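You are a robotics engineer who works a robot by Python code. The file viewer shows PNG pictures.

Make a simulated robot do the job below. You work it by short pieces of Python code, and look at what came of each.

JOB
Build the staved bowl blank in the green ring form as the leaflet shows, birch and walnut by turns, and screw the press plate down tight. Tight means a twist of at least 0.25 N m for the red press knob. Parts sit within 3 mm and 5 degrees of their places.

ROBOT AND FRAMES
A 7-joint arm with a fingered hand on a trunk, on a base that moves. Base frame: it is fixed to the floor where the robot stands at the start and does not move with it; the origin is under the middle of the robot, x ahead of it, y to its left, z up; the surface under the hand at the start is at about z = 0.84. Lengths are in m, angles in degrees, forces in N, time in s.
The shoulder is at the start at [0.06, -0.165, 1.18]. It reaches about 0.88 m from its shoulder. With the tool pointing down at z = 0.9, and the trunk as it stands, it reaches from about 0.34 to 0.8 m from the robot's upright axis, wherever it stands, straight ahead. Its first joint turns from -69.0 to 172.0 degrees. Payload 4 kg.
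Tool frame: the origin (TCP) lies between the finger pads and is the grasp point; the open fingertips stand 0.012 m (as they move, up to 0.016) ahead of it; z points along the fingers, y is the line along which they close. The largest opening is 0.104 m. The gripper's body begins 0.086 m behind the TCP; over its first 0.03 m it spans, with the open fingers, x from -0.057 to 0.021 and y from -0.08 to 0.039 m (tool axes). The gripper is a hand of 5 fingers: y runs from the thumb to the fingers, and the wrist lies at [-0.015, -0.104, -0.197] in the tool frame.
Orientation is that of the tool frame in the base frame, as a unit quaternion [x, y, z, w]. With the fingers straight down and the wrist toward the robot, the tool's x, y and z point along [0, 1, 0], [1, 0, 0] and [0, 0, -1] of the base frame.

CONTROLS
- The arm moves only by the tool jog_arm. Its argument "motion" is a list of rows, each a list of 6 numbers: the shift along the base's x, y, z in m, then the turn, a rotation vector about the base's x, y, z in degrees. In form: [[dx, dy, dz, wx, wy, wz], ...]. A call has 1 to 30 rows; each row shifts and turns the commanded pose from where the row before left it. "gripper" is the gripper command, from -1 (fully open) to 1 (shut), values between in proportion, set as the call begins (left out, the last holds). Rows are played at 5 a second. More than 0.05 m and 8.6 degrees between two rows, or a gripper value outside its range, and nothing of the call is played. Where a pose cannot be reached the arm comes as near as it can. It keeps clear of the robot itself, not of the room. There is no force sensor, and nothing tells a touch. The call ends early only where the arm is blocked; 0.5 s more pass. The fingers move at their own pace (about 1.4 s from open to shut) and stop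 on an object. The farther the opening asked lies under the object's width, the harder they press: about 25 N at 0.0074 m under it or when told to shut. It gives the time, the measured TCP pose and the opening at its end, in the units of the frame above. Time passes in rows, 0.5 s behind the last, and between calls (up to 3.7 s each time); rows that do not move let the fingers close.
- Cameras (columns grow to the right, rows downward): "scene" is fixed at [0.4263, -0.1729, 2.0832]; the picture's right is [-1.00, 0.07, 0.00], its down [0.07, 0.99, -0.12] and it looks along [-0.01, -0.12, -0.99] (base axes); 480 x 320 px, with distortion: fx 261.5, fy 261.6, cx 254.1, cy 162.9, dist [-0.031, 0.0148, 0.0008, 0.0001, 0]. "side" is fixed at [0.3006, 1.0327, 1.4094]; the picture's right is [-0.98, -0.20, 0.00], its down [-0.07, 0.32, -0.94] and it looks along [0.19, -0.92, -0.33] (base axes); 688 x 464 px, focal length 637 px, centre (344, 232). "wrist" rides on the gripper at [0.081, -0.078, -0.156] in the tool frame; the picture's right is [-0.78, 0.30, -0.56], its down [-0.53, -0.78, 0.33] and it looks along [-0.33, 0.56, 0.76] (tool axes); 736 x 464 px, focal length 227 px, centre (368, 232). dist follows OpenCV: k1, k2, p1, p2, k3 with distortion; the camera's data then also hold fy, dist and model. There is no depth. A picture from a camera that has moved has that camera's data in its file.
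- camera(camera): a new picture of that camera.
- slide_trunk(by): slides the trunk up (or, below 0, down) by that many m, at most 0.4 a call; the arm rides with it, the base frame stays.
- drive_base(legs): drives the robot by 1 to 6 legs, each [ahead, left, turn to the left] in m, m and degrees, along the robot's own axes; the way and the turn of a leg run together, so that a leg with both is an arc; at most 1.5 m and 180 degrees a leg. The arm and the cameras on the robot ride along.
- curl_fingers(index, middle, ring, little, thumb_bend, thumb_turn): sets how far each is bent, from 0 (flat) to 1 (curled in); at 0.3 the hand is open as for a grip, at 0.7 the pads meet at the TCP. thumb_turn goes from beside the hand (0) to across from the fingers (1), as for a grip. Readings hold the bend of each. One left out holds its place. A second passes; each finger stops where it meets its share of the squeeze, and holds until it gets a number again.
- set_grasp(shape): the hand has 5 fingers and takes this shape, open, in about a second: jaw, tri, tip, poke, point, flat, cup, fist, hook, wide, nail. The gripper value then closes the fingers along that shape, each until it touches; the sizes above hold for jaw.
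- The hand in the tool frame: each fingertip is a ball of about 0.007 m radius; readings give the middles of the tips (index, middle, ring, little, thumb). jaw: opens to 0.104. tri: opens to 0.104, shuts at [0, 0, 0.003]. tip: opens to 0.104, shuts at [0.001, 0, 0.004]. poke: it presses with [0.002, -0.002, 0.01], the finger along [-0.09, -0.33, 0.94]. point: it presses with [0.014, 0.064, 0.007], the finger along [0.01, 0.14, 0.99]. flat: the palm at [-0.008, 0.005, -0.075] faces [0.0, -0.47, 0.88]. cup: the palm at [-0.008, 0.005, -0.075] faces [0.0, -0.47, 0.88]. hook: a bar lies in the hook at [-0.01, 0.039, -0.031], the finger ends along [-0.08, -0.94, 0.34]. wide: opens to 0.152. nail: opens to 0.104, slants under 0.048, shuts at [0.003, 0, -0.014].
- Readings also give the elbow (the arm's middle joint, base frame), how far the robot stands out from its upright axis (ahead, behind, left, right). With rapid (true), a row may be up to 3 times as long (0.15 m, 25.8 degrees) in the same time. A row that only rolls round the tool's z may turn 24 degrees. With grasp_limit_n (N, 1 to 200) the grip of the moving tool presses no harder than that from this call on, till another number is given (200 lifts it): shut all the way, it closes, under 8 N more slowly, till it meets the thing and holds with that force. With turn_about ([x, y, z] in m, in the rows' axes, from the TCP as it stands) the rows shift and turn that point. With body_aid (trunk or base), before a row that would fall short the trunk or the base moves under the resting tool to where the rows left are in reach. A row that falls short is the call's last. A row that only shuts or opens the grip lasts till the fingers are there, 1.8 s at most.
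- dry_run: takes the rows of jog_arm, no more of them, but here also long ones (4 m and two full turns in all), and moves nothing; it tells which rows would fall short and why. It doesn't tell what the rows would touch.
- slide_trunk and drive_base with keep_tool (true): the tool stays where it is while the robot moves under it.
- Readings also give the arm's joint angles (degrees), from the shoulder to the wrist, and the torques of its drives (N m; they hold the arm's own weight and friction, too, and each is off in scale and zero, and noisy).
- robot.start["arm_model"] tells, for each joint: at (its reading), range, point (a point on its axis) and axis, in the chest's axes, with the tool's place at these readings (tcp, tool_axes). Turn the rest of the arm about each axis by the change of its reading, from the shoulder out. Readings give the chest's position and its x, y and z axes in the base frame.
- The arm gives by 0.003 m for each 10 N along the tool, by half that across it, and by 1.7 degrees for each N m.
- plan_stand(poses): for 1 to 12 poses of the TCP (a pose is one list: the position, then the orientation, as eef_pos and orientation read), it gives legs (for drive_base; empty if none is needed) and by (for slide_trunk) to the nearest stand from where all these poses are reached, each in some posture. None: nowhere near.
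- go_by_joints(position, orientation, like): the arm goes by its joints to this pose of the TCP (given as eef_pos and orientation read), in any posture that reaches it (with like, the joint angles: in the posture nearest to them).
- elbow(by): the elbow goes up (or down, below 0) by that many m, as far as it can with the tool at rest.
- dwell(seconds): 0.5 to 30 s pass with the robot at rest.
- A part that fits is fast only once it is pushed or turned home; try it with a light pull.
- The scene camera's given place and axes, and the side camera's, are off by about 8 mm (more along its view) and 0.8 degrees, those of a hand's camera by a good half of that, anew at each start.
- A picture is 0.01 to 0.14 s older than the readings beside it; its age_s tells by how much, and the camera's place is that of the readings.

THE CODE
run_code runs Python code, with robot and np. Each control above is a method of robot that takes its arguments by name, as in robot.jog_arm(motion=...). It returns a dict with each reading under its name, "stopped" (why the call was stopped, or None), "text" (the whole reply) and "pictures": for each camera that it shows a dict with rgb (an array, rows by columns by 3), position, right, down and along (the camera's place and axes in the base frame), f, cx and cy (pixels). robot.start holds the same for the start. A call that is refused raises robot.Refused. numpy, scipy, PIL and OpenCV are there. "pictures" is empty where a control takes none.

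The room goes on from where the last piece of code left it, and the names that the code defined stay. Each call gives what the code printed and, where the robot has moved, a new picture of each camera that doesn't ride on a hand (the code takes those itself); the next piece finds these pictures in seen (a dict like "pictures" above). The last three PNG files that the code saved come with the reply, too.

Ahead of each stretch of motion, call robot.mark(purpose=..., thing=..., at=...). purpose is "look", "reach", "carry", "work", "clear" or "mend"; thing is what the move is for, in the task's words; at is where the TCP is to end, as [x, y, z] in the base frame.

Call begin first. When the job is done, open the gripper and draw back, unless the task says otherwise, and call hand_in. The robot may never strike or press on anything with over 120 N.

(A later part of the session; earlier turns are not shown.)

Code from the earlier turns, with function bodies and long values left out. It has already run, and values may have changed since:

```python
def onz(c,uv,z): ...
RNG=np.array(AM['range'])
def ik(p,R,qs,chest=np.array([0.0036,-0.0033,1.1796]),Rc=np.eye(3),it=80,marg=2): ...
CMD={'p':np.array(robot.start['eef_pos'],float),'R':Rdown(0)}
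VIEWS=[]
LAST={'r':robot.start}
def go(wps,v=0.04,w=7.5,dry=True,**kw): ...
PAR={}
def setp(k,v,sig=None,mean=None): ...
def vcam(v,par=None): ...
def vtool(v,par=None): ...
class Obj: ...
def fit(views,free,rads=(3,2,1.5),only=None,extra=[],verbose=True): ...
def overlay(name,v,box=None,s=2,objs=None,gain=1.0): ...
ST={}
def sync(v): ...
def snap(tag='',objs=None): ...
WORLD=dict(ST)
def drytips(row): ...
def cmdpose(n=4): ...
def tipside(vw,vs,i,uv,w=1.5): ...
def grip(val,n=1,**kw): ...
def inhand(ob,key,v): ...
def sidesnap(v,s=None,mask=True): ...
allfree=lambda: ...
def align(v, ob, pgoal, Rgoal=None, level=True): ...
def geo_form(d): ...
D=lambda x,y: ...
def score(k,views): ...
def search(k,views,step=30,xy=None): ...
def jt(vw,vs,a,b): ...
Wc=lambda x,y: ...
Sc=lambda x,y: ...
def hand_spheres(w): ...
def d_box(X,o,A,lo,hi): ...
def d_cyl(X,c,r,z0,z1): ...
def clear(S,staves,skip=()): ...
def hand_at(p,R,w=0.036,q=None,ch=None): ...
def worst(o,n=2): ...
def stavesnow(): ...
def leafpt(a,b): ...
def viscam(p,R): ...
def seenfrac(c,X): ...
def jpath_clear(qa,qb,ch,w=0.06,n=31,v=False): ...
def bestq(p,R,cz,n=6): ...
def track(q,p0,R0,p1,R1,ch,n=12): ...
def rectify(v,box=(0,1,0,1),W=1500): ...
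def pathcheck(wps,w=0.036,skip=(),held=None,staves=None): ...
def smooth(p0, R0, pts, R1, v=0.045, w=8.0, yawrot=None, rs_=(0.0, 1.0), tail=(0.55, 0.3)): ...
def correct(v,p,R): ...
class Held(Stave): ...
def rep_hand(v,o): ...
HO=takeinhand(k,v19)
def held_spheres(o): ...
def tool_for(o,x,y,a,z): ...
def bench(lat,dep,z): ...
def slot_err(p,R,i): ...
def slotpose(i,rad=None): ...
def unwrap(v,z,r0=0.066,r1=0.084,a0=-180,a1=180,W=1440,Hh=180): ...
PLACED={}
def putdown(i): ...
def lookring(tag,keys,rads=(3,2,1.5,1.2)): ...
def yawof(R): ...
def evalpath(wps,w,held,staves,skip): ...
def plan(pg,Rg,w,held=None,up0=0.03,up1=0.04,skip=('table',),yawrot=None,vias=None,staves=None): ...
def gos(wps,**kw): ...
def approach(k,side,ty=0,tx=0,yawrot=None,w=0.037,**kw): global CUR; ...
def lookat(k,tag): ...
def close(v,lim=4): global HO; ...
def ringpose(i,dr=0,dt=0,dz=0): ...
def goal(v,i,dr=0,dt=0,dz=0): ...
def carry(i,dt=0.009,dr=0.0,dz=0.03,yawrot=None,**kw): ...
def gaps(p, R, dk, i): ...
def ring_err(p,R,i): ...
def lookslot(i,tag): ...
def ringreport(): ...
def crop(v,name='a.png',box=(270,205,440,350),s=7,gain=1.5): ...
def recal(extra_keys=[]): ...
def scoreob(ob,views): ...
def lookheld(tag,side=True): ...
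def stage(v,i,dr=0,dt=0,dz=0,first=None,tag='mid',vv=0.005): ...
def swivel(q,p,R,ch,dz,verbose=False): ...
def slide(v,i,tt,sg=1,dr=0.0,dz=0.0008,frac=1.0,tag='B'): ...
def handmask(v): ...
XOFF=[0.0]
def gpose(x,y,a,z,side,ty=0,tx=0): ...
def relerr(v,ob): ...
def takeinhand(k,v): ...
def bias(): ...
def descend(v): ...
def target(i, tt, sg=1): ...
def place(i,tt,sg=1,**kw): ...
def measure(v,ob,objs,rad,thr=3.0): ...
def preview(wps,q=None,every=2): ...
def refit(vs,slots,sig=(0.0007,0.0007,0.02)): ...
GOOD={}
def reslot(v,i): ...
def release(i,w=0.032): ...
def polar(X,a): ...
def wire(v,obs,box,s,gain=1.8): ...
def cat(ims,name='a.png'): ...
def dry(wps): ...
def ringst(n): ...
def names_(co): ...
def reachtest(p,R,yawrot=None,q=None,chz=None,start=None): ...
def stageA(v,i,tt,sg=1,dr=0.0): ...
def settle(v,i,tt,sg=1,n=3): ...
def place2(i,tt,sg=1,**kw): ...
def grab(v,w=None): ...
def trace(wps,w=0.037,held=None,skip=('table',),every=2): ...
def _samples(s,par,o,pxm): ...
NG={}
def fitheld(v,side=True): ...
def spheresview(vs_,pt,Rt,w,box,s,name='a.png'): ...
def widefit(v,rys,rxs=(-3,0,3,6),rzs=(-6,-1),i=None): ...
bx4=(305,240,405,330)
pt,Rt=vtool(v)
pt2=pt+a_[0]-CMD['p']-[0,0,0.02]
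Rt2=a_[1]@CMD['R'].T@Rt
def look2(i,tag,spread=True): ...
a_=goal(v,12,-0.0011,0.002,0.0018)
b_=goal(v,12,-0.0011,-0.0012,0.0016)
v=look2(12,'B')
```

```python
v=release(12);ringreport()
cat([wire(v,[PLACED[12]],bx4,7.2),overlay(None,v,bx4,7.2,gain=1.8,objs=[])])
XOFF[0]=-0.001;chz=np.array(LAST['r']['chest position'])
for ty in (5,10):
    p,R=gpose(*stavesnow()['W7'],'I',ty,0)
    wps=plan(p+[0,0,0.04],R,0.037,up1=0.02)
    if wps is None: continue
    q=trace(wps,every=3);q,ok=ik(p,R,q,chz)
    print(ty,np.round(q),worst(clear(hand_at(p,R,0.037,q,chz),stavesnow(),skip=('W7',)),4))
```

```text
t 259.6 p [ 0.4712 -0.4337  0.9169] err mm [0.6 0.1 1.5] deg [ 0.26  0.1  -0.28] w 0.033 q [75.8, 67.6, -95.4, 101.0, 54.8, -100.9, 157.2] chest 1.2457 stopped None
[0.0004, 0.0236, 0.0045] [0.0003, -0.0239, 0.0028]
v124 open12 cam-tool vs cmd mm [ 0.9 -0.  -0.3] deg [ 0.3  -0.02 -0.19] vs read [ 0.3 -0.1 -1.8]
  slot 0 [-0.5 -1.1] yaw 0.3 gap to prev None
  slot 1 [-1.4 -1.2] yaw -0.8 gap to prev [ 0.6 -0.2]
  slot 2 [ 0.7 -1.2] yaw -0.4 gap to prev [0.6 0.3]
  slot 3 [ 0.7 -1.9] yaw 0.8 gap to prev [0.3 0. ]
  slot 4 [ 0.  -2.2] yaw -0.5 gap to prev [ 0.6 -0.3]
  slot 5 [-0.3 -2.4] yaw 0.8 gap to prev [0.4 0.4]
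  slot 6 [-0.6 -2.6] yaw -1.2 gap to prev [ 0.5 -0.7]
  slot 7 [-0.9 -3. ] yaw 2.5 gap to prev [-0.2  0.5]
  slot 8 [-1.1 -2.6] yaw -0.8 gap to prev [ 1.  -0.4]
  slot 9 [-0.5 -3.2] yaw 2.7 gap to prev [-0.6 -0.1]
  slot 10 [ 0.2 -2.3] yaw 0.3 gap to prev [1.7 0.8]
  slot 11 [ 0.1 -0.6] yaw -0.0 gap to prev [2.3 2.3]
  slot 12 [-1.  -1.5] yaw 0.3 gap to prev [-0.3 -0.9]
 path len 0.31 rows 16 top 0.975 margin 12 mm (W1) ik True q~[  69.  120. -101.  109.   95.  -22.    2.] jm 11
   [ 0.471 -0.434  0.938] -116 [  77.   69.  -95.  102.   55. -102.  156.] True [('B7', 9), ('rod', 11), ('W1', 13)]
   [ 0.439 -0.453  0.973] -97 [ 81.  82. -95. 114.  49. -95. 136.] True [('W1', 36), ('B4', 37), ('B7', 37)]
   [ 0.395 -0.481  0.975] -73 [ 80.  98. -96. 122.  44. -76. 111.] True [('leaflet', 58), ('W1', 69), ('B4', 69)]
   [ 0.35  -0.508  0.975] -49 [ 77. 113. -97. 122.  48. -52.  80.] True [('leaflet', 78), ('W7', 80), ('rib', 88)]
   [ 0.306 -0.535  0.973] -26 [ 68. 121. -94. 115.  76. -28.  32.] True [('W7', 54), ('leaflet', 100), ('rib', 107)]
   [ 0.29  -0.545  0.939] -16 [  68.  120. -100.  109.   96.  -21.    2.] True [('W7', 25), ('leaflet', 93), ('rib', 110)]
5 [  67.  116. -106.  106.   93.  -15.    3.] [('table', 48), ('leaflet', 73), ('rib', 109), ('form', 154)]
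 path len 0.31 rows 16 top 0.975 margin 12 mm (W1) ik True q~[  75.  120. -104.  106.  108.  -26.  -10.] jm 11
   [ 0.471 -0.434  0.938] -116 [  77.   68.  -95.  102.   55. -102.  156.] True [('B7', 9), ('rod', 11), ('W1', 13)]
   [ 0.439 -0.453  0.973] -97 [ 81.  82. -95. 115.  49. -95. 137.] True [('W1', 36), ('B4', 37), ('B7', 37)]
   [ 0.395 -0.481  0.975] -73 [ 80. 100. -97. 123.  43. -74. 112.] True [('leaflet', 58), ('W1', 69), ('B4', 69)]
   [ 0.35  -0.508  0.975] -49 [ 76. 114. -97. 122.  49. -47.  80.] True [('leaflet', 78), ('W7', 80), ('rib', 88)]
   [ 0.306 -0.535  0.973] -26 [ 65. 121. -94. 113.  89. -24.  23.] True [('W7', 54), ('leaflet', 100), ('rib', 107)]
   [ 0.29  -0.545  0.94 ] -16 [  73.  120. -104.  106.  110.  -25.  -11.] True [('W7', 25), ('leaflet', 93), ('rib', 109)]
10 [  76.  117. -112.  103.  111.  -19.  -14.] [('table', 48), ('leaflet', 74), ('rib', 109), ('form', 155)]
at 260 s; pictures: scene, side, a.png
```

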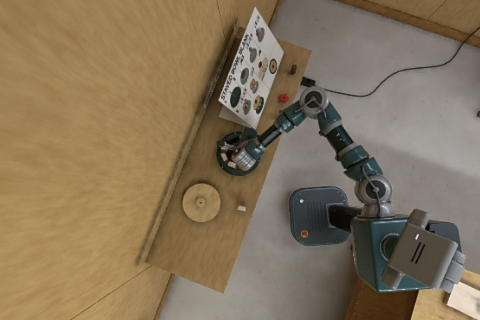

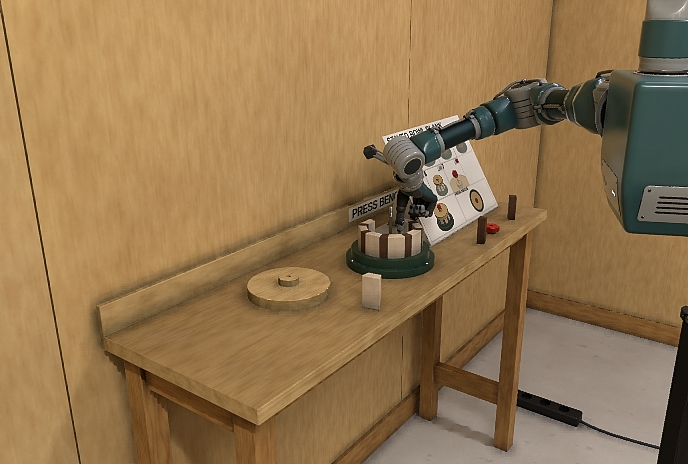

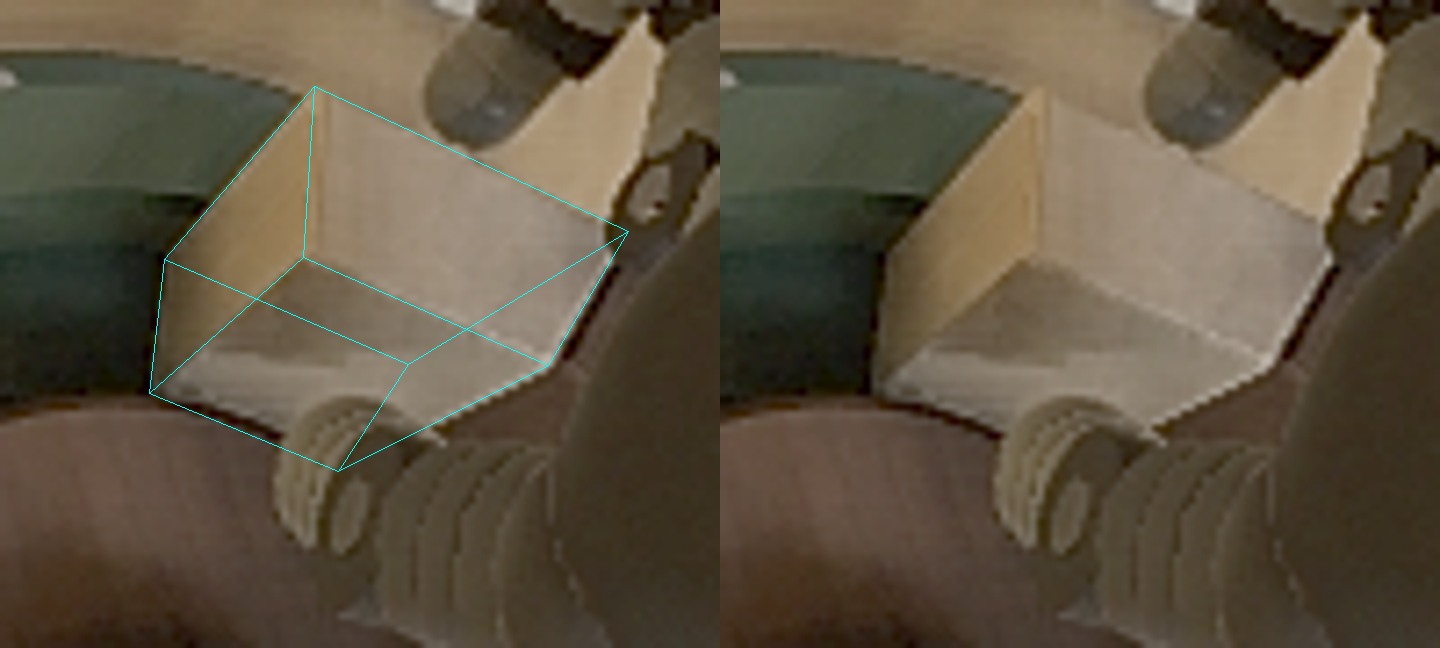

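```python
x,y,a,z=ringpose(11,0.0,-0.0012);setp('s11',[x,y,a],[0.001,0.001,0.03])
for k,i in (('W7',13),('W8',15)):
  for ty,tx in [(10,0),(10,-5),(12,-7),(0,-5),(5,-6)]:
    p,R=gpose(*stavesnow()[k],'I',ty,tx);q,ok,m,c_=reachtest(p,R)
    p2,R2=gpose(*slotpose(i),'I',ty,tx);q2,ok2,m2,c_=reachtest(p2,R2,q=q,start=(p,R))
    print(k,ty,tx,np.round(q),ok,round(m),worst(clear(hand_at(p,R,0.037,q,c_),stavesnow(),skip=(k,'table')),2),'|',np.round(q2),ok2,round(m2),worst(clear(hand_at(p2,R2,0.032,q2,c_),stavesnow(),skip=(k,'table')),3))
```

```text
W7 10 0 [  76.  117. -112.  103.  111.  -19.  -14.] True 15 [('leaflet', 74), ('rib', 109)] | [ 64.  71. -82. 102.  43. -91. 131.] True 24 [('rod', 6), ('B7', 8), ('W1', 17)]
W7 10 -5 [  78.  115. -110.  102.  105.  -27.   -7.] True 15 [('leaflet', 72), ('rib', 106)] | [ 66.  73. -83. 101.  48. -86. 129.] True 27 [('B7', 7), ('rod', 11), ('W1', 18)]
W7 12 -7 [  81.  115. -111.  100.  108.  -31.   -9.] True 16 [('leaflet', 70), ('rib', 103)] | [ 66.  74. -84. 101.  49. -83. 130.] True 28 [('B7', 7), ('rod', 14), ('W1', 17)]
W7 0 -5 [  71.  115. -106.  108.   76.  -25.   18.] True 15 [('leaflet', 72), ('rib', 107)] | [ 74.  68. -90.  93.  55. -91. 121.] True 23 [('B7', 7), ('rod', 11), ('W1', 25)]
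W7 5 -6 [  74.  115. -107.  105.   92.  -27.    5.] True 15 [('leaflet', 72), ('rib', 106)] | [ 70.  71. -87.  97.  53. -88. 125.] True 27 [('B7', 7), ('rod', 12), ('W1', 22)]
W8 10 0 [ 168.  107. -145.   17.  101.  -85.  -87.] False 2 [('leaflet', 53), ('rib', 81)] | [ 113.   69. -145.  100.   46.  -46.  107.] False 2 [('rod', 6), ('B8', 7), ('W5', 22)]
W8 10 -5 [ 101.   96. -145.   33.  162.  -68.  -88.] False 2 [('leaflet', 49), ('rib', 75)] | [ 72.  76. -91.  97.  51. -56.  87.] False 2 [('B8', 7), ('rod', 11), ('W5', 22)]
W8 12 -7 [ 100.   95. -145.   33.  162.  -69.  -86.] False 2 [('leaflet', 46), ('rib', 72)] | [  83.   76. -104.   96.   56.  -52.   87.] False 2 [('B8', 7), ('rod', 14), ('W5', 22)]
W8 0 -5 [ 130.  104. -145.   34.  131.  -69.  -85.] True 2 [('leaflet', 56), ('rib', 80)] | [ 81.  70. -99.  94.  52. -65.  84.] True 15 [('B8', 7), ('rod', 11), ('W5', 21)]
W8 5 -6 [ 101.   96. -145.   34.  162.  -66.  -90.] False 2 [('leaflet', 52), ('rib', 76)] | [ 69.  73. -86.  95.  52. -63.  83.] False 2 [('B8', 7), ('rod', 12), ('W5', 22)]
at 260 s; pictures: none, as the robot has not moved
```

```python
def runq(wps,q,c_):
    okall=True;m=999;Q=[]
    for w_ in wps: q,ok=ik(w_[0],w_[1],q,c_,it=25);okall&=ok;m=min(m,np.minimum(q-RNG[:,0],RNG[:,1]-q).min());Q.append(q)
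    return q,okall,m,np.array(Q)
qn=np.array(LAST['r']['joint angles']);c_=np.array(LAST['r']['chest position'])
for ty,tx in [(-10,-5),(-20,-5),(-15,-8),(-20,0),(-25,-5)]:
  for rs1 in (0.6,0.9):
    p,R=gpose(*stavesnow()['W8'],'I',ty,tx);p0=CMD['p']
    wps=smooth(p0,CMD['R'],[p0+[0,0,0.03],p0+[0,0,0.06],p+[0,0,0.075],p],R,rs_=(0.08,rs1),v=0.03,w=5);q,ok,m,Q=runq(wps,qn,c_)
    p2,R2=gpose(*slotpose(13),'I',ty,tx)
    wps=smooth(p,R,[p+[0,0,0.06],p+[0,0,0.1],p2+[0,0,0.08],p2],R2,rs_=(1-rs1,0.85),v=0.03,w=5);q2,ok2,m2,Q2=runq(wps,q,c_)
    print(ty,tx,rs1,np.round(q),ok,round(m),'j6max %.0f'%Q[:,5].max(),worst(clear(hand_at(p,R,0.037,q,c_),stavesnow(),skip=('W8','table')),1),'|',np.round(q2),ok2,round(m2),worst(clear(hand_at(p2,R2,0.032,q2,c_),stavesnow(),skip=('W8','table')),3))
```

```text
-10 -5 0.6 [ 105.  109. -126.   53.  132.  -52.  -85.] True 10 j6max -41 [('leaflet', 63)] | [  69.   62.  -81.   85.   56. -100.  111.] True 9 [('B7', 8), ('rod', 13), ('W1', 27)]
-10 -5 0.9 [ 108.  110. -126.   53.  129.  -53.  -84.] True 10 j6max -39 [('leaflet', 63)] | [  66.   62.  -78.   85.   54. -101.  110.] True 8 [('B7', 8), ('rod', 13), ('W1', 27)]
-20 -5 0.6 [ 101.  115. -121.   65.  123.  -40.  -83.] True 10 j6max -35 [('leaflet', 62)] | [  68.   56.  -79.   75.   55. -107.  101.] True 2 [('B7', 8), ('rod', 18), ('B8', 24)]
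-20 -5 0.9 [ 104.  116. -122.   65.  120.  -41.  -82.] True 10 j6max -36 [('leaflet', 62)] | [  68.   56.  -79.   75.   55. -107.  101.] True 2 [('B7', 8), ('rod', 18), ('B8', 24)]
-15 -8 0.6 [ 101.  111. -122.   60.  124.  -46.  -81.] True 10 j6max -43 [('leaflet', 62)] | [  70.   60.  -81.   80.   59. -102.  105.] True 7 [('B7', 7), ('rod', 18), ('form', 26)]
-15 -8 0.9 [ 103.  112. -122.   60.  122.  -47.  -80.] True 10 j6max -42 [('leaflet', 62)] | [  68.   60.  -78.   80.   58. -103.  104.] True 6 [('B7', 7), ('rod', 18), ('form', 26)]
-20 0 0.6 [ 106.  118. -123.   64.  128.  -40.  -89.] True 10 j6max -27 [('leaflet', 63)] | [  73.   55.  -88.   76.   56. -107.  106.] True 2 [('B7', 8), ('rod', 14), ('B8', 24)]
-20 0 0.9 [ 109.  119. -123.   64.  124.  -42.  -87.] True 10 j6max -29 [('leaflet', 63)] | [  73.   55.  -88.   76.   56. -107.  106.] True 2 [('B7', 8), ('rod', 14), ('B8', 24)]
-25 -5 0.6 [  99.  117. -121.   70.  120.  -33.  -82.] True 10 j6max -29 [('leaflet', 62)] | [  74.   54.  -89.   70.   61. -107.   99.] True 2 [('B7', 8), ('rod', 20), ('B8', 22)]
-25 -5 0.9 [ 102.  118. -121.   70.  117.  -35.  -81.] True 10 j6max -32 [('leaflet', 62)] | [  75.   54.  -89.   70.   61. -107.   99.] True 2 [('B7', 8), ('rod', 20), ('B8', 22)]
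at 260 s; pictures: none, as the robot has not moved
```

```python
XOFF[0]=-0.001
p,R=gpose(*stavesnow()['W8'],'I',-9,-5)
wps=plan(p+[0,0,0.04],R,0.037,up1=0.02);q=trace(wps,every=3)
v=approach('W8','I',-9,-5)
if v is not None:
    keep=PAR['W8'].copy();search('W8',[v]);print(PAR['W8'],keep);setp('W8',PAR['W8'],[0.0006,0.0006,0.02])
    bx5=(290,250,400,350);cat([wire(v,[ST['W8']],bx5,6.5),overlay(None,v,bx5,6.5,gain=1.8,objs=[])]);overlay('b.png',v,None,1.6,gain=1.3)
```

```text
path len 0.52 rows 20 top 0.975 margin 10 mm (B7) ik True q~[ 103.  111. -115.   55.  123.  -58.  -79.] jm 11
   [ 0.471 -0.434  0.937] -116 [  77.   68.  -95.  102.   55. -102.  156.] True [('B7', 8), ('rod', 11), ('W1', 13)]
   [ 0.434 -0.48   0.972] -98 [ 81.  84. -95. 111.  51. -94. 131.] True [('leaflet', 34), ('W1', 42), ('B7', 42)]
   [ 0.386 -0.539  0.975] -75 [ 81. 100. -95. 113.  49. -74. 100.] True [('leaflet', 44), ('rib', 49), ('W7', 96)]
   [ 0.338 -0.599  0.975] -53 [ 79. 111. -95. 106.  59. -53.  63.] True [('leaflet', 55), ('rib', 58), ('W7', 65)]
   [ 0.29  -0.659  0.975] -30 [ 77. 116. -96.  94.  85. -40.  12.] True [('leaflet', 69), ('rib', 71), ('W7', 106)]
   [ 0.243 -0.719  0.973] -8 [  88.  116. -102.   75.  112.  -48.  -43.] True [('W8', 66), ('leaflet', 85), ('rib', 89)]
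   [ 0.209 -0.762  0.952] 8 [  99.  111. -111.   56.  124.  -59.  -78.] True [('W8', 34), ('leaflet', 89), ('rib', 90)]
   [ 0.209 -0.762  0.939] 8 [ 101.  111. -115.   55.  125.  -58.  -79.] True [('W8', 22), ('leaflet', 82), ('rib', 86)]
 path len 0.52 rows 20 top 0.975 margin 10 mm (B7) ik True q~[ 103.  111. -115.   55.  123.  -58.  -79.] jm 11
t 264.7 p [ 0.2087 -0.7623  0.9415] err mm [ 0.  -0.8  2.3] deg [ 0.16 -0.21 -0.53] w 0.0368 q [102.1, 112.4, -111.6, 57.6, 120.5, -58.7, -76.2] chest 1.2431 stopped None
v125 hoverW8 cam-tool vs cmd mm [ 1.9 -0.6  2.1] deg [ 0.08 -0.25 -0.33] vs read [ 1.8  0.2 -0.2]
  W8 score 0.64 86 shift [ 0.1 -0.1 -0.3]
   W8 0.639 86 [ 0.2087 -0.7632] 7.6
   W8 0.544 60 [ 0.2099 -0.764 ] 105.7
   W8 0.5 86 [ 0.2098 -0.7618] -91.3
[ 0.2087 -0.7632  0.1325] [ 0.2087 -0.7632  0.1416]
at 265 s; pictures: scene, side, a.png, b.png
```

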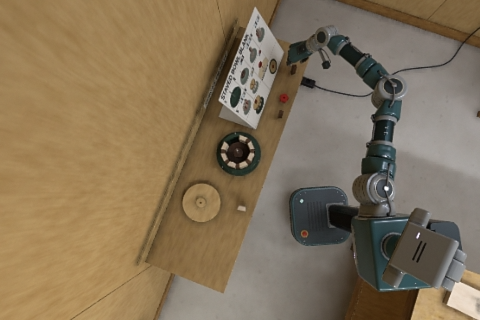

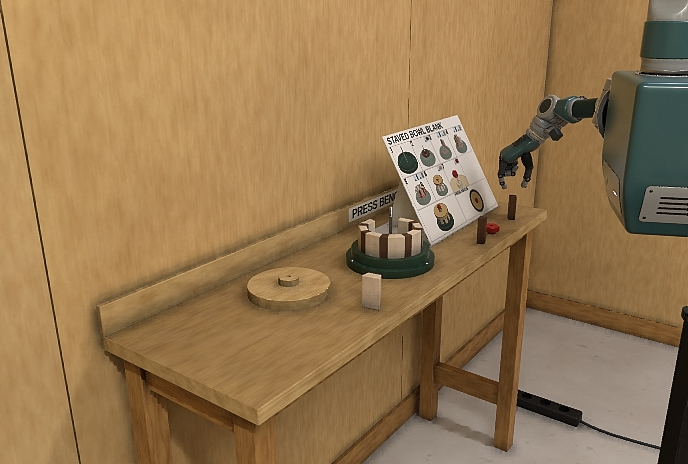

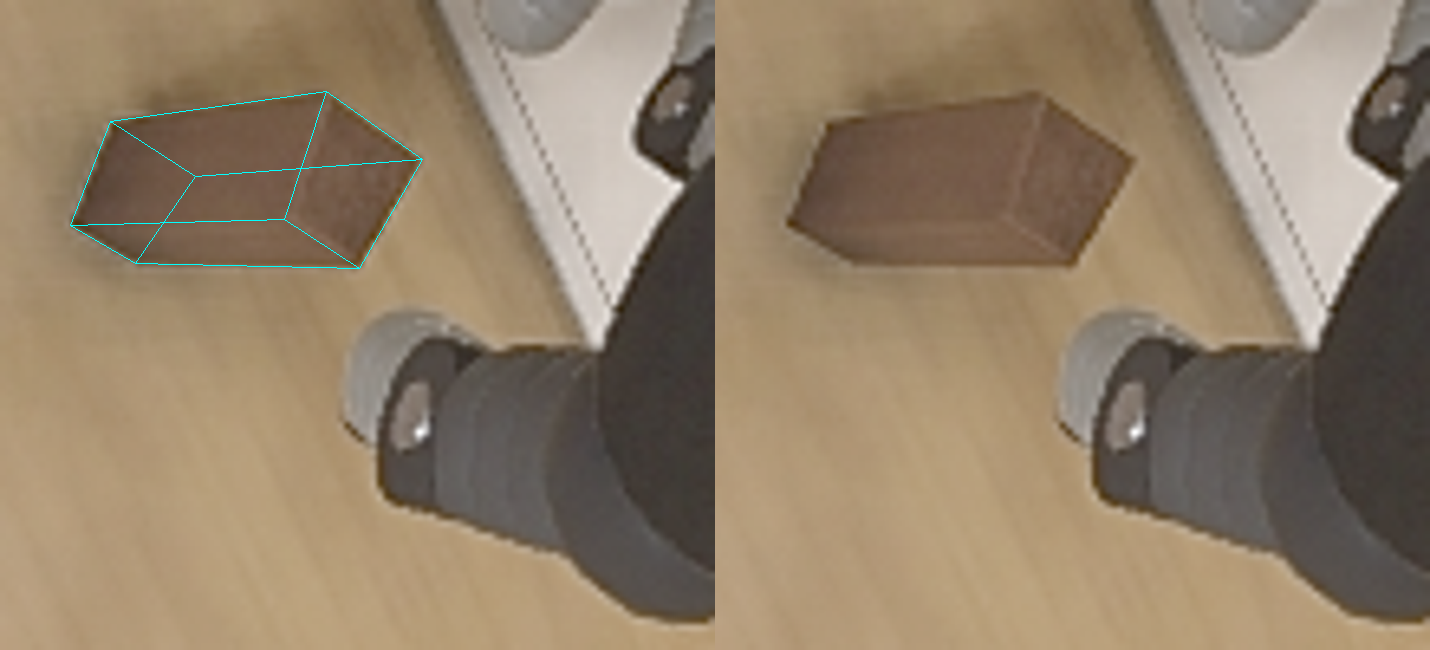

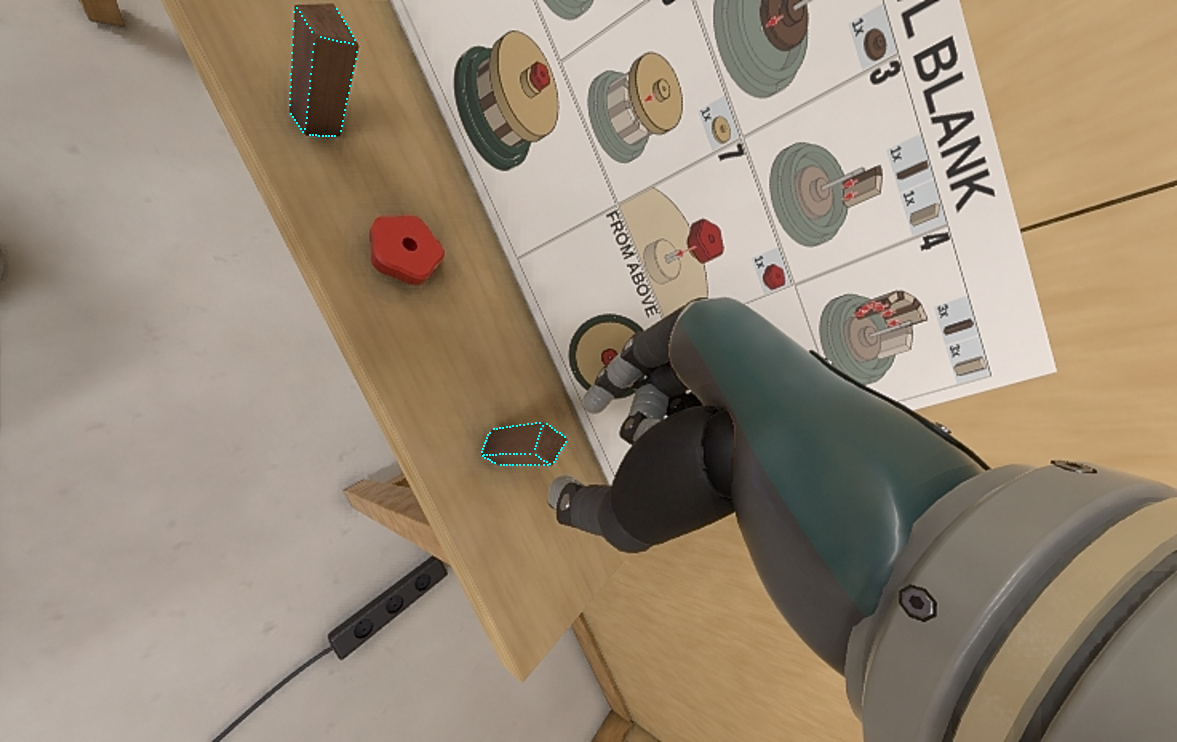

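```python
v=grab(v)
if v is not None:
    crop(v)
    ph,Rh=tool_for(HO,*ringpose(13,0,0.009,0.03));wps=plan(ph,Rh,0.018,held=held_spheres(HO),up0=0.05,up1=0.03)
    if wps: q=trace(wps,0.018,held_spheres(HO),every=2)
```

```text
t 266.1 p [ 0.2076 -0.7621  0.8994] err mm [-0.6 -0.1  1.1] deg [ 0.29  0.19 -0.2 ] w 0.0368 q [107.8, 110.7, -123.1, 54.2, 125.0, -54.5, -80.1] chest 1.2431 stopped None
v126 atW8 cam-tool vs cmd mm [1.3 0.  0.3] deg [ 0.22  0.23 -0.15] vs read [ 1.9  0.1 -0.8]
  W8 score 0.63 91 shift [-0.2 -0.1 -0. ]
  centring mm [ 0.  -0.6 -0.1]
t 267.6 p [ 0.2074 -0.7622  0.8994] err mm [-0.8 -0.2  1.1] deg [ 0.29  0.19 -0.2 ] w 0.0133 q [107.8, 110.8, -123.1, 54.2, 125.0, -54.5, -80.2] chest 1.2431 stopped None
[0.0002, 0.0143, 0.0034] [-0.0001, -0.0147, 0.0028]
v127 gripW8 cam-tool vs cmd mm [ 1.2 -0.   0.3] deg [ 0.21  0.22 -0.16] vs read [ 2.   0.2 -0.7]
  held score 0.65 n 63 in hand [-1.3 -0.1  3.3] [ 0.65 -0.2   0.11] +- [0.35 0.36 0.55 0.41 0.36 1.35]
 path len 0.64 rows 17 top 1.015 margin 3 mm (B7) ik True q~[ 73.  64. -82.  88.  54. -99. 104.] jm 12
   [ 0.208 -0.762  0.92 ] 8 [ 106.  111. -120.   54.  124.  -56.  -79.] True [('leaflet', 66), ('rib', 84), ('W7', 193)]
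   [ 0.211 -0.757  1.001] 5 [ 95. 114. -99.  62. 115. -62. -66.] True [('leaflet', 105), ('rib', 116), ('W7', 212)]
   [ 0.249 -0.692  1.015] -11 [ 83. 119. -92.  87. 100. -50. -28.] True [('leaflet', 106), ('rib', 118), ('W7', 145)]
   [ 0.29  -0.627  1.015] -26 [ 74. 118. -86. 104.  78. -49.  16.] True [('W7', 81), ('leaflet', 97), ('rib', 108)]
   [ 0.341 -0.569  1.015] -41 [ 72. 109. -82. 112.  62. -63.  50.] True [('W7', 61), ('leaflet', 77), ('rib', 91)]
   [ 0.4   -0.519  1.015] -56 [ 72.  94. -78. 111.  56. -83.  73.] True [('leaflet', 49), ('rib', 76), ('W1', 98)]
   [ 0.463 -0.474  1.014] -71 [ 74.  78. -76. 101.  55. -99.  89.] True [('leaflet', 29), ('B7', 40), ('W1', 46)]
   [ 0.51  -0.441  0.983] -83 [  73.   65.  -76.   90.   54. -105.  101.] True [('B7', 6), ('B8', 31), ('rod', 34)]
   [ 0.51  -0.441  0.947] -83 [  70.   64.  -78.   88.   53. -100.  103.] True [('B7', 4), ('form', 9), ('rod', 22)]
at 268 s; pictures: scene, side, a.png
```

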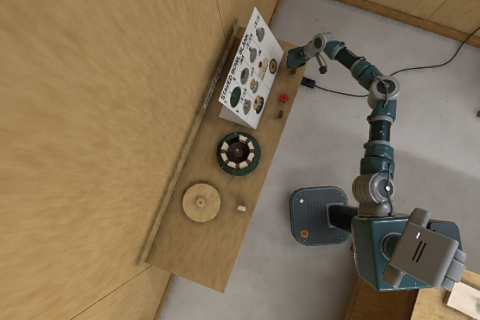

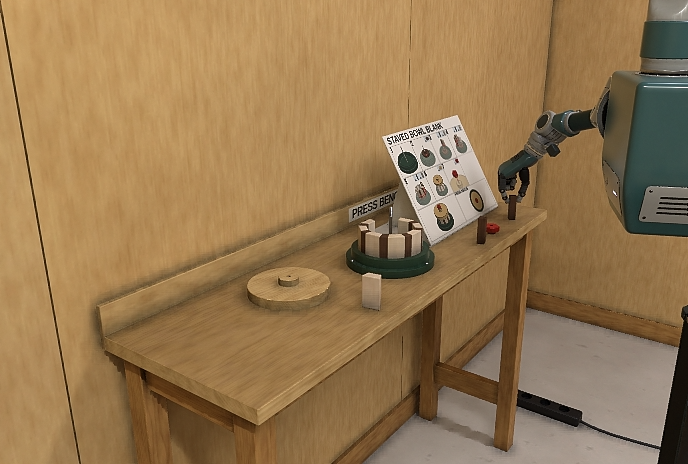

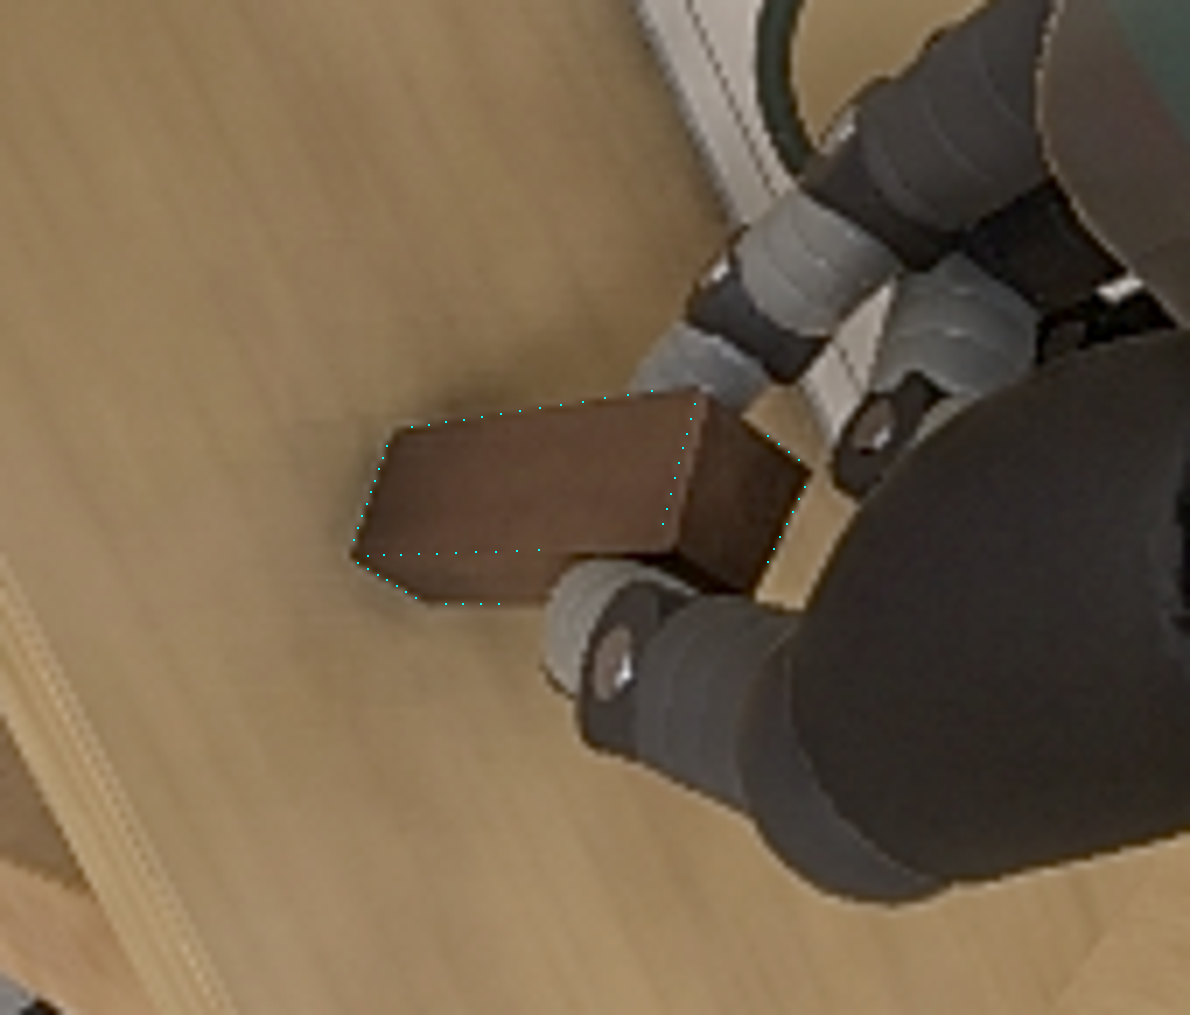

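```python
robot.mark(purpose='carry',thing='walnut stave',at=tool_for(HO,*slotpose(13))[0].tolist())
r=gos(wps);v=lookslot(13,'hover')
if v['score']>0.5:
    refit([v],range(16),sig=(0.001,0.001,0.03));ringreport();v=reslot(v,13)
    tt=-0.0018
    v=stageA(v,13,tt,dr=-0.001)
cat([wire(v,[HO,PLACED[12]],bx4,7.2),overlay(None,v,bx4,7.2,gain=1.8,objs=[])])
```

```text
t 272.2 p [ 0.5099 -0.4413  0.95  ] err mm [ 0.2 -0.3  2.9] deg [ 0.09 -0.19 -0.  ] w 0.0127 q [72.0, 64.9, -80.3, 90.0, 53.6, -100.4, 104.3] chest 1.2434 stopped None
v128 hover13 cam-tool vs cmd mm [ 1.8 -0.5  1.3] deg [ 0.21 -0.12 -0.05] vs read [ 1.6 -0.1 -1.6]
  held score 0.71 n 64 in hand [-1.2 -0.4  3.3] [ 2.27 -0.36 -1.22] +- [0.35 0.34 0.54 0.37 0.39 1.04]
  foot rad,tan [-1.  10.1] top [ 1.3 10.3] up 30.7 yaw -0.0 gaps {12: array([10.1, 12.9, 11. , 13.8])}
  slot 0 [-0.4 -1.5] yaw 0.5 gap to prev None
  slot 1 [-1.3 -0.8] yaw -0.9 gap to prev [1.2 0.6]
  slot 2 [ 0.4 -1. ] yaw 0.0 gap to prev [0.4 0.2]
  slot 3 [ 0.7 -1.1] yaw -0.2 gap to prev [0.8 0.2]
  slot 4 [-0.2 -1.6] yaw -0.7 gap to prev [ 0.4 -0.4]
  slot 5 [-0.7 -2.5] yaw 2.9 gap to prev [-0.7 -0.2]
  slot 6 [ 0.  -1.2] yaw -0.8 gap to prev [2.2 0.9]
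  slot 7 [-1.5 -2.2] yaw 3.6 gap to prev [-0.9 -0.2]
  slot 8 [-0.8 -2.1] yaw -1.1 gap to prev [ 0.9 -1. ]
  slot 9 [ 0.1 -2.8] yaw 1.9 gap to prev [-0.4 -0.1]
  slot 10 [ 0.7 -2.3] yaw 0.2 gap to prev [1.5 0.7]
  slot 11 [ 0.3 -1.4] yaw 1.3 gap to prev [1.6 1.8]
  slot 12 [-1.  -1.8] yaw -0.3 gap to prev [ 0.4 -0.7]
  held score 0.72 n 63 in hand [-1.2 -0.4  3.3] [ 2.27 -0.32 -1.25] +- [0.33 0.33 0.49 0.37 0.38 1.05]
  foot rad,tan [-1.  10.1] top [ 1.4 10.1] up 31.0 yaw 0.0 gaps {12: array([10.3, 13.4, 11.1, 14.2])}
t 274.3 p [ 0.5001 -0.4401  0.9203] err mm [-0.5 -0.4  2.8] deg [ 0.31  0.18 -0.29] w 0.0128 q [71.1, 62.9, -83.7, 88.1, 54.5, -101.8, 113.9] chest 1.2409 stopped None
v129 A13 cam-tool vs cmd mm [0.5 1.1 0.4] deg [ 0.25  0.32 -0.39] vs read [ 1.   1.6 -2.4]
  held score 0.55 n 54 in hand [-1.1 -0.4  3.4] [1.92 0.41 0.56] +- [0.35 0.35 0.55 0.78 0.53 1.42]
  foot rad,tan [-1.5  1.4] top [-2.2  1.1] up 0.8 yaw -2.3 gaps {12: array([3.3, 3.2, 2.9, 2.8])}
at 274 s; pictures: scene, side, a.png
```

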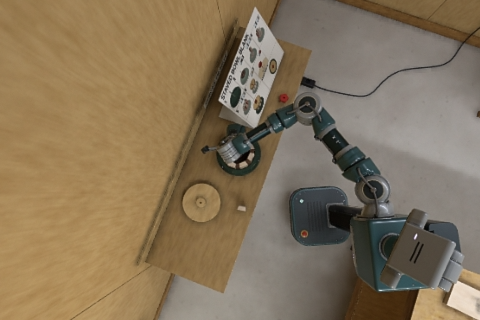

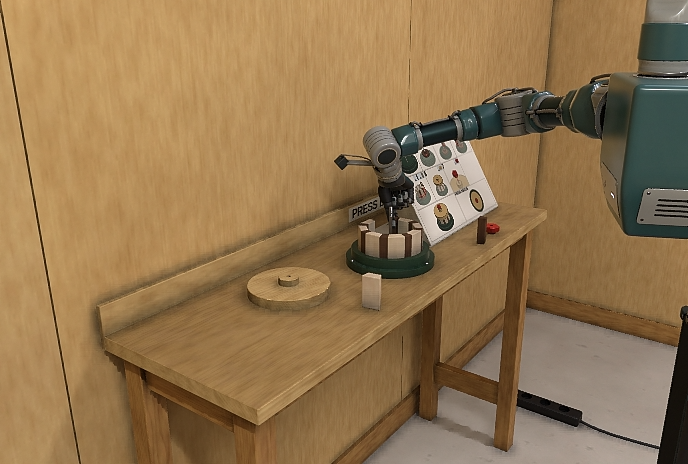

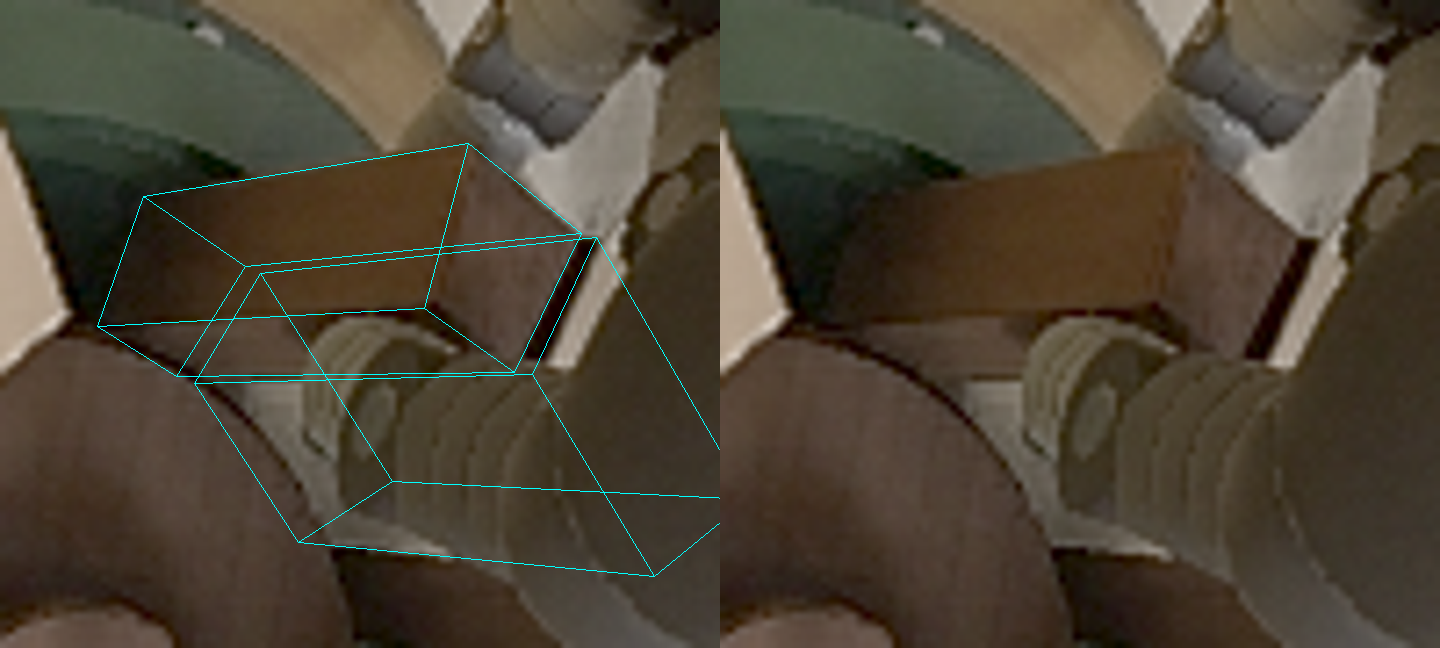

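```python
a_=goal(v,13,-0.0004,-0.0018,0.0015)
r=go([(a_[0],a_[1],0.0016)],w=3,dry=False)
v=lookslot(13,'B')
cat([wire(v,[HO,PLACED[12]],bx4,7.2),overlay(None,v,bx4,7.2,gain=1.8,objs=[])])
```

```text
t 275.1 p [ 0.498  -0.4404  0.9196] err mm [0.4 0.9 1.4] deg [ 0.15 -0.05 -0.36] w 0.0131 q [71.0, 63.4, -83.4, 88.1, 55.1, -101.6, 113.9] chest 1.2409 stopped None
v130 B13 cam-tool vs cmd mm [0.8 0.4 0.3] deg [ 0.2   0.15 -0.3 ] vs read [ 0.4 -0.5 -1.1]
  held score 0.58 n 51 in hand [-1.6 -0.4  3.2] [ 1.73  0.64 -0.59] +- [0.35 0.34 0.54 0.84 0.45 1.46]
  foot rad,tan [-0.2 -1.4] top [-0.2 -2. ] up 1.6 yaw 0.9 gaps {12: array([ 0.6,  0.7, -0. ,  0.1])}
at 275 s; pictures: scene, side, a.png
```

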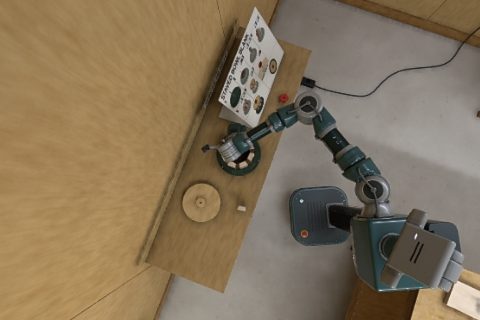

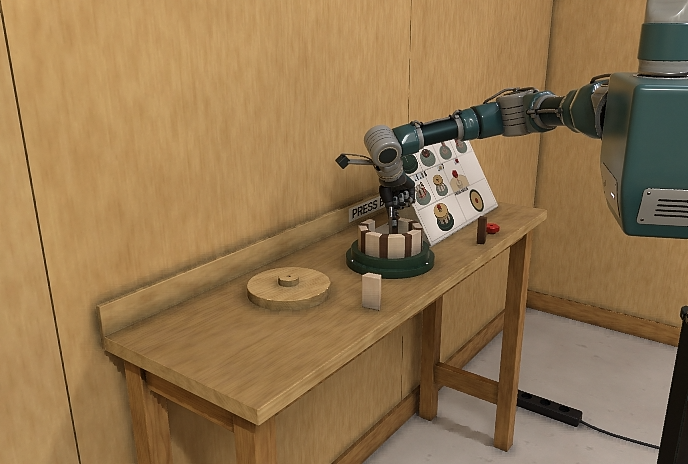

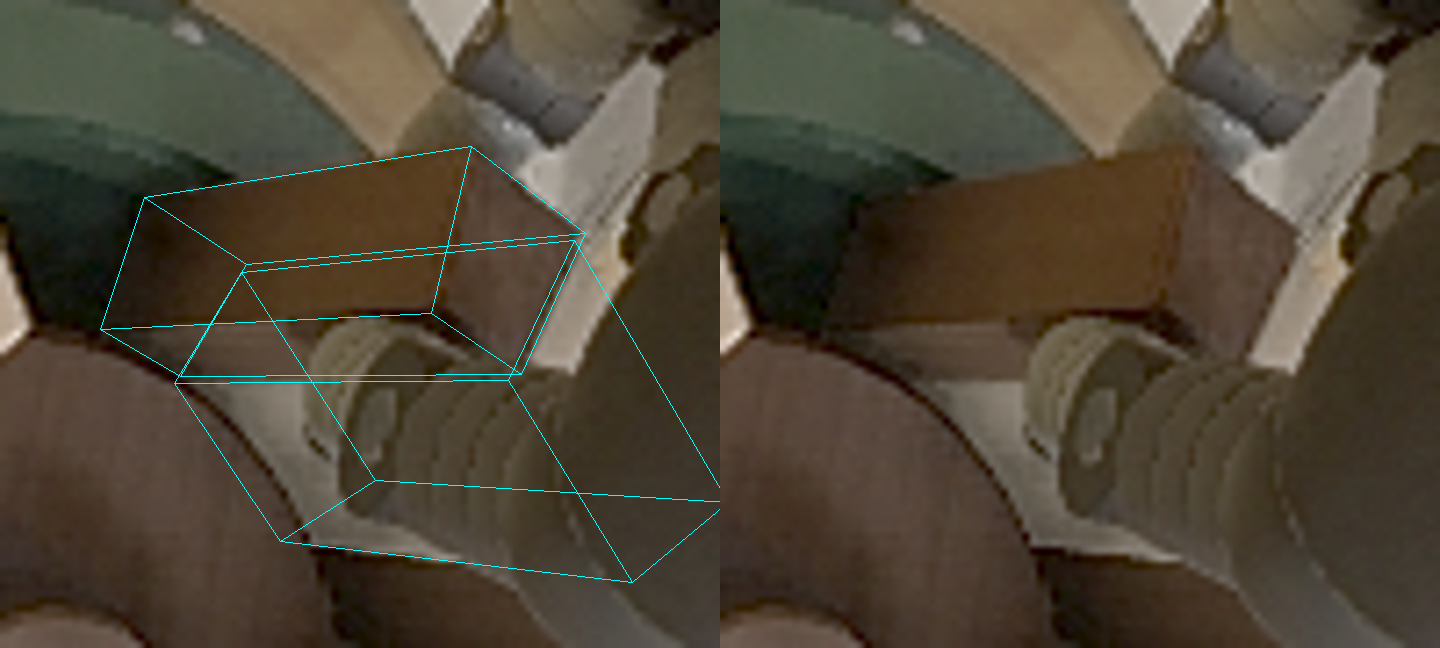

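```python
v=release(13);ringreport()
cat([wire(v,[PLACED[13]],bx4,7.2),overlay(None,v,bx4,7.2,gain=1.8,objs=[])])
XOFF[0]=0.001
for ty,tx in [(10,-5)]:
    p,R=gpose(*stavesnow()['W7'],'I',ty,tx)
    wps=plan(p+[0,0,0.04],R,0.037,up1=0.02)
    if wps is None: continue
    q=trace(wps,every=2)
```

```text
t 276.8 p [ 0.4978 -0.4404  0.9196] err mm [0.2 0.9 1.4] deg [ 0.16  0.19 -0.35] w 0.0293 q [71.0, 63.4, -83.5, 88.1, 55.1, -101.6, 113.9] chest 1.2409 stopped None
[0.0014, 0.0252, 0.0053] [-0.0003, -0.0243, 0.0027]
v131 open13 cam-tool vs cmd mm [0.7 0.4 0.3] deg [ 0.18  0.16 -0.3 ] vs read [ 0.5 -0.5 -1.1]
  slot 0 [-0.4 -1.5] yaw 0.5 gap to prev None
  slot 1 [-1.3 -0.8] yaw -0.9 gap to prev [1.2 0.6]
  slot 2 [ 0.4 -1. ] yaw 0.0 gap to prev [0.4 0.2]
  slot 3 [ 0.7 -1.1] yaw -0.2 gap to prev [0.8 0.2]
  slot 4 [-0.2 -1.6] yaw -0.7 gap to prev [ 0.4 -0.4]
  slot 5 [-0.7 -2.5] yaw 2.9 gap to prev [-0.7 -0.2]
  slot 6 [ 0.  -1.2] yaw -0.8 gap to prev [2.2 0.9]
  slot 7 [-1.5 -2.2] yaw 3.6 gap to prev [-0.9 -0.2]
  slot 8 [-0.8 -2.1] yaw -1.1 gap to prev [ 0.9 -1. ]
  slot 9 [ 0.1 -2.8] yaw 1.9 gap to prev [-0.4 -0.1]
  slot 10 [ 0.7 -2.3] yaw 0.2 gap to prev [1.5 0.7]
  slot 11 [ 0.3 -1.4] yaw 1.3 gap to prev [1.6 1.8]
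  slot 12 [-0.6 -2.4] yaw -0.0 gap to prev [-0.1 -1.3]
  slot 13 [-0.2 -2.8] yaw 2.3 gap to prev [-0.2  0.1]
 path len 0.33 rows 13 top 0.975 margin -1 mm (leaflet) ik True q~[  75.  118. -101.  104.  106.  -33.   -5.] jm 11
   [ 0.498 -0.441  0.941] -92 [  73.   64.  -83.   88.   56. -103.  112.] True [('W8', 11), ('rod', 13), ('B7', 14)]
   [ 0.468 -0.456  0.973] -80 [ 74.  75. -82. 101.  54. -98. 104.] True [('leaflet', 22), ('B7', 36), ('W1', 37)]
   [ 0.424 -0.479  0.975] -64 [ 72.  90. -83. 113.  52. -82.  93.] True [('leaflet', 33), ('W1', 55), ('B4', 56)]
   [ 0.381 -0.501  0.975] -49 [ 70. 104. -86. 117.  55. -61.  76.] True [('leaflet', 56), ('rib', 74), ('W7', 99)]
   [ 0.337 -0.523  0.974] -33 [ 68. 115. -89. 115.  70. -41.  48.] True [('W7', 65), ('leaflet', 80), ('rib', 85)]
   [ 0.293 -0.545  0.97 ] -18 [ 70. 120. -94. 107. 104. -35.   0.] True [('W7', 52), ('leaflet', 105), ('rib', 109)]
   [ 0.29  -0.547  0.939] -16 [  73.  118. -100.  104.  107.  -32.   -6.] True [('W7', 22), ('leaflet', 91), ('rib', 106)]
at 277 s; pictures: scene, side, a.png
```

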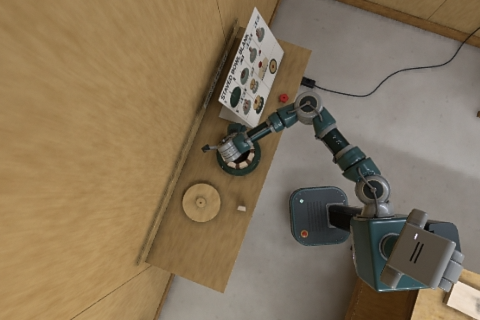

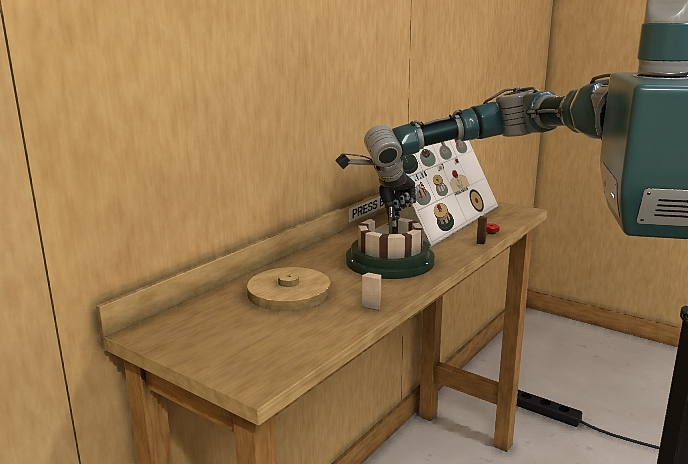

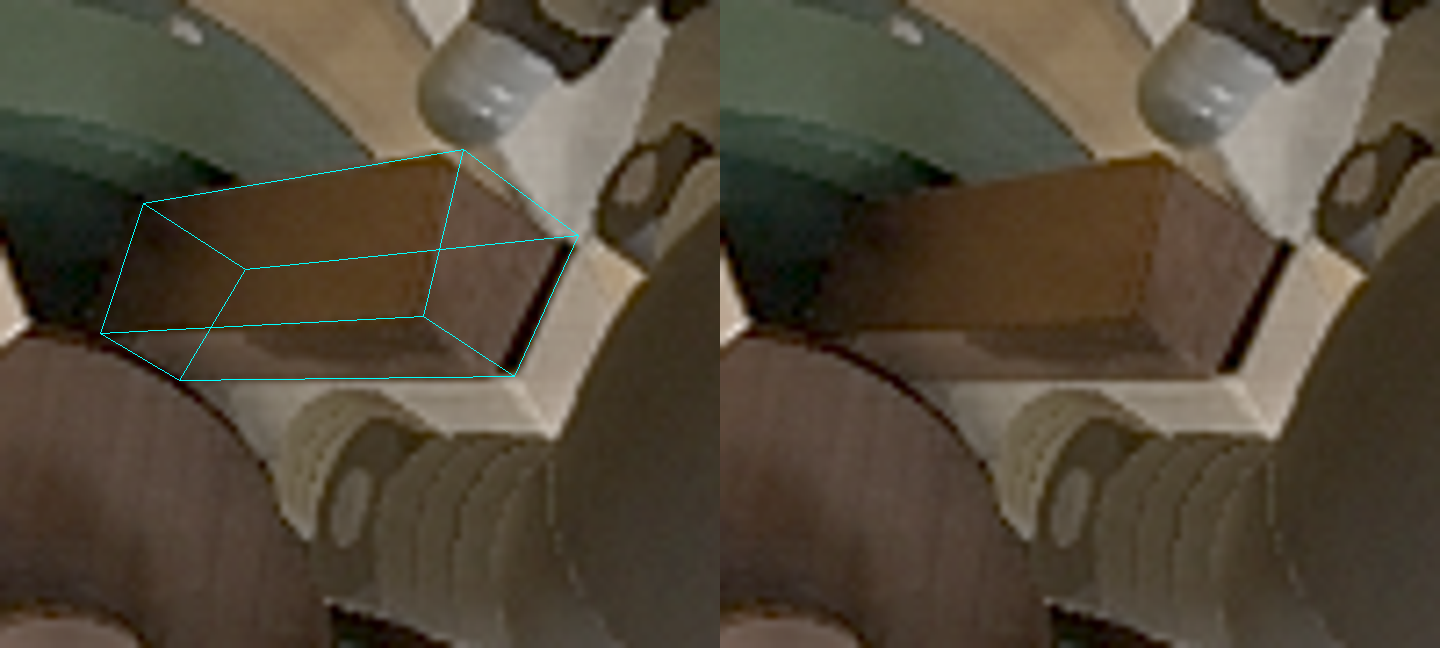

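```python
v=VIEWS[-1];c=vcam(v);zt_=PAR['zt'][0]+PAR['form.d'][0]+PAR['H'][0];F=PAR['form'][:2]
uv=np.array([(443,154),(562,240),(500,375),(420,317),(576,243),(517,376)])/7.2+[305,240]
for dz in (0,0.0008): print([polar(onz(c,u,zt_+dz),slotpose(13)[2]) for u in uv])
res=[]
for dt in (-0.001,0,0.001):
    x,y,a,z=ringpose(13,-0.0003,dt);setp('s13',[x,y,a],[0.001,0.001,0.03]);fit([v],['s13'],rads=(1.2,1.2),only=[PLACED[13]],verbose=False)
    print(scoreob(PLACED[13],[v]),ring_err(*PLACED[13].frame(PAR),13));res.append((scoreob(PLACED[13],[v])[0],PAR['s13'].copy()))
PAR['s13']=res[1][1]
cat([wire(v,[PLACED[13],PLACED[12]],bx4,7.2),overlay(None,v,bx4,7.2,gain=1.8,objs=[])])
```

```text
[array([72.2,  9.2]), array([ 72.3, -10.3]), array([54.8, -7.9]), array([55.2,  4.7]), array([ 73.1, -12.4]), array([ 55.7, -10.2])]
[array([71.7,  9.7]), array([71.9, -9.6]), array([54.4, -7.2]), array([54.9,  5.2]), array([ 72.6, -11.7]), array([55.4, -9.5])]
(np.float64(0.26857095719002105), 62) (array([-0.0009, -0.0008]), array([-0.0009, -0.0008]), np.float64(0.0), np.float64(0.586315831504469))
(np.float64(0.3342204895474355), 65) (array([ 0.    , -0.0007]), array([ 0.    , -0.0007]), np.float64(0.0), np.float64(0.2779257851326928))
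(np.float64(0.17149140041546762), 66) (array([-0.0001,  0.001 ]), array([-0.0001,  0.001 ]), np.float64(0.0), np.float64(0.31269147246883866))
at 277 s; pictures: a.png
```

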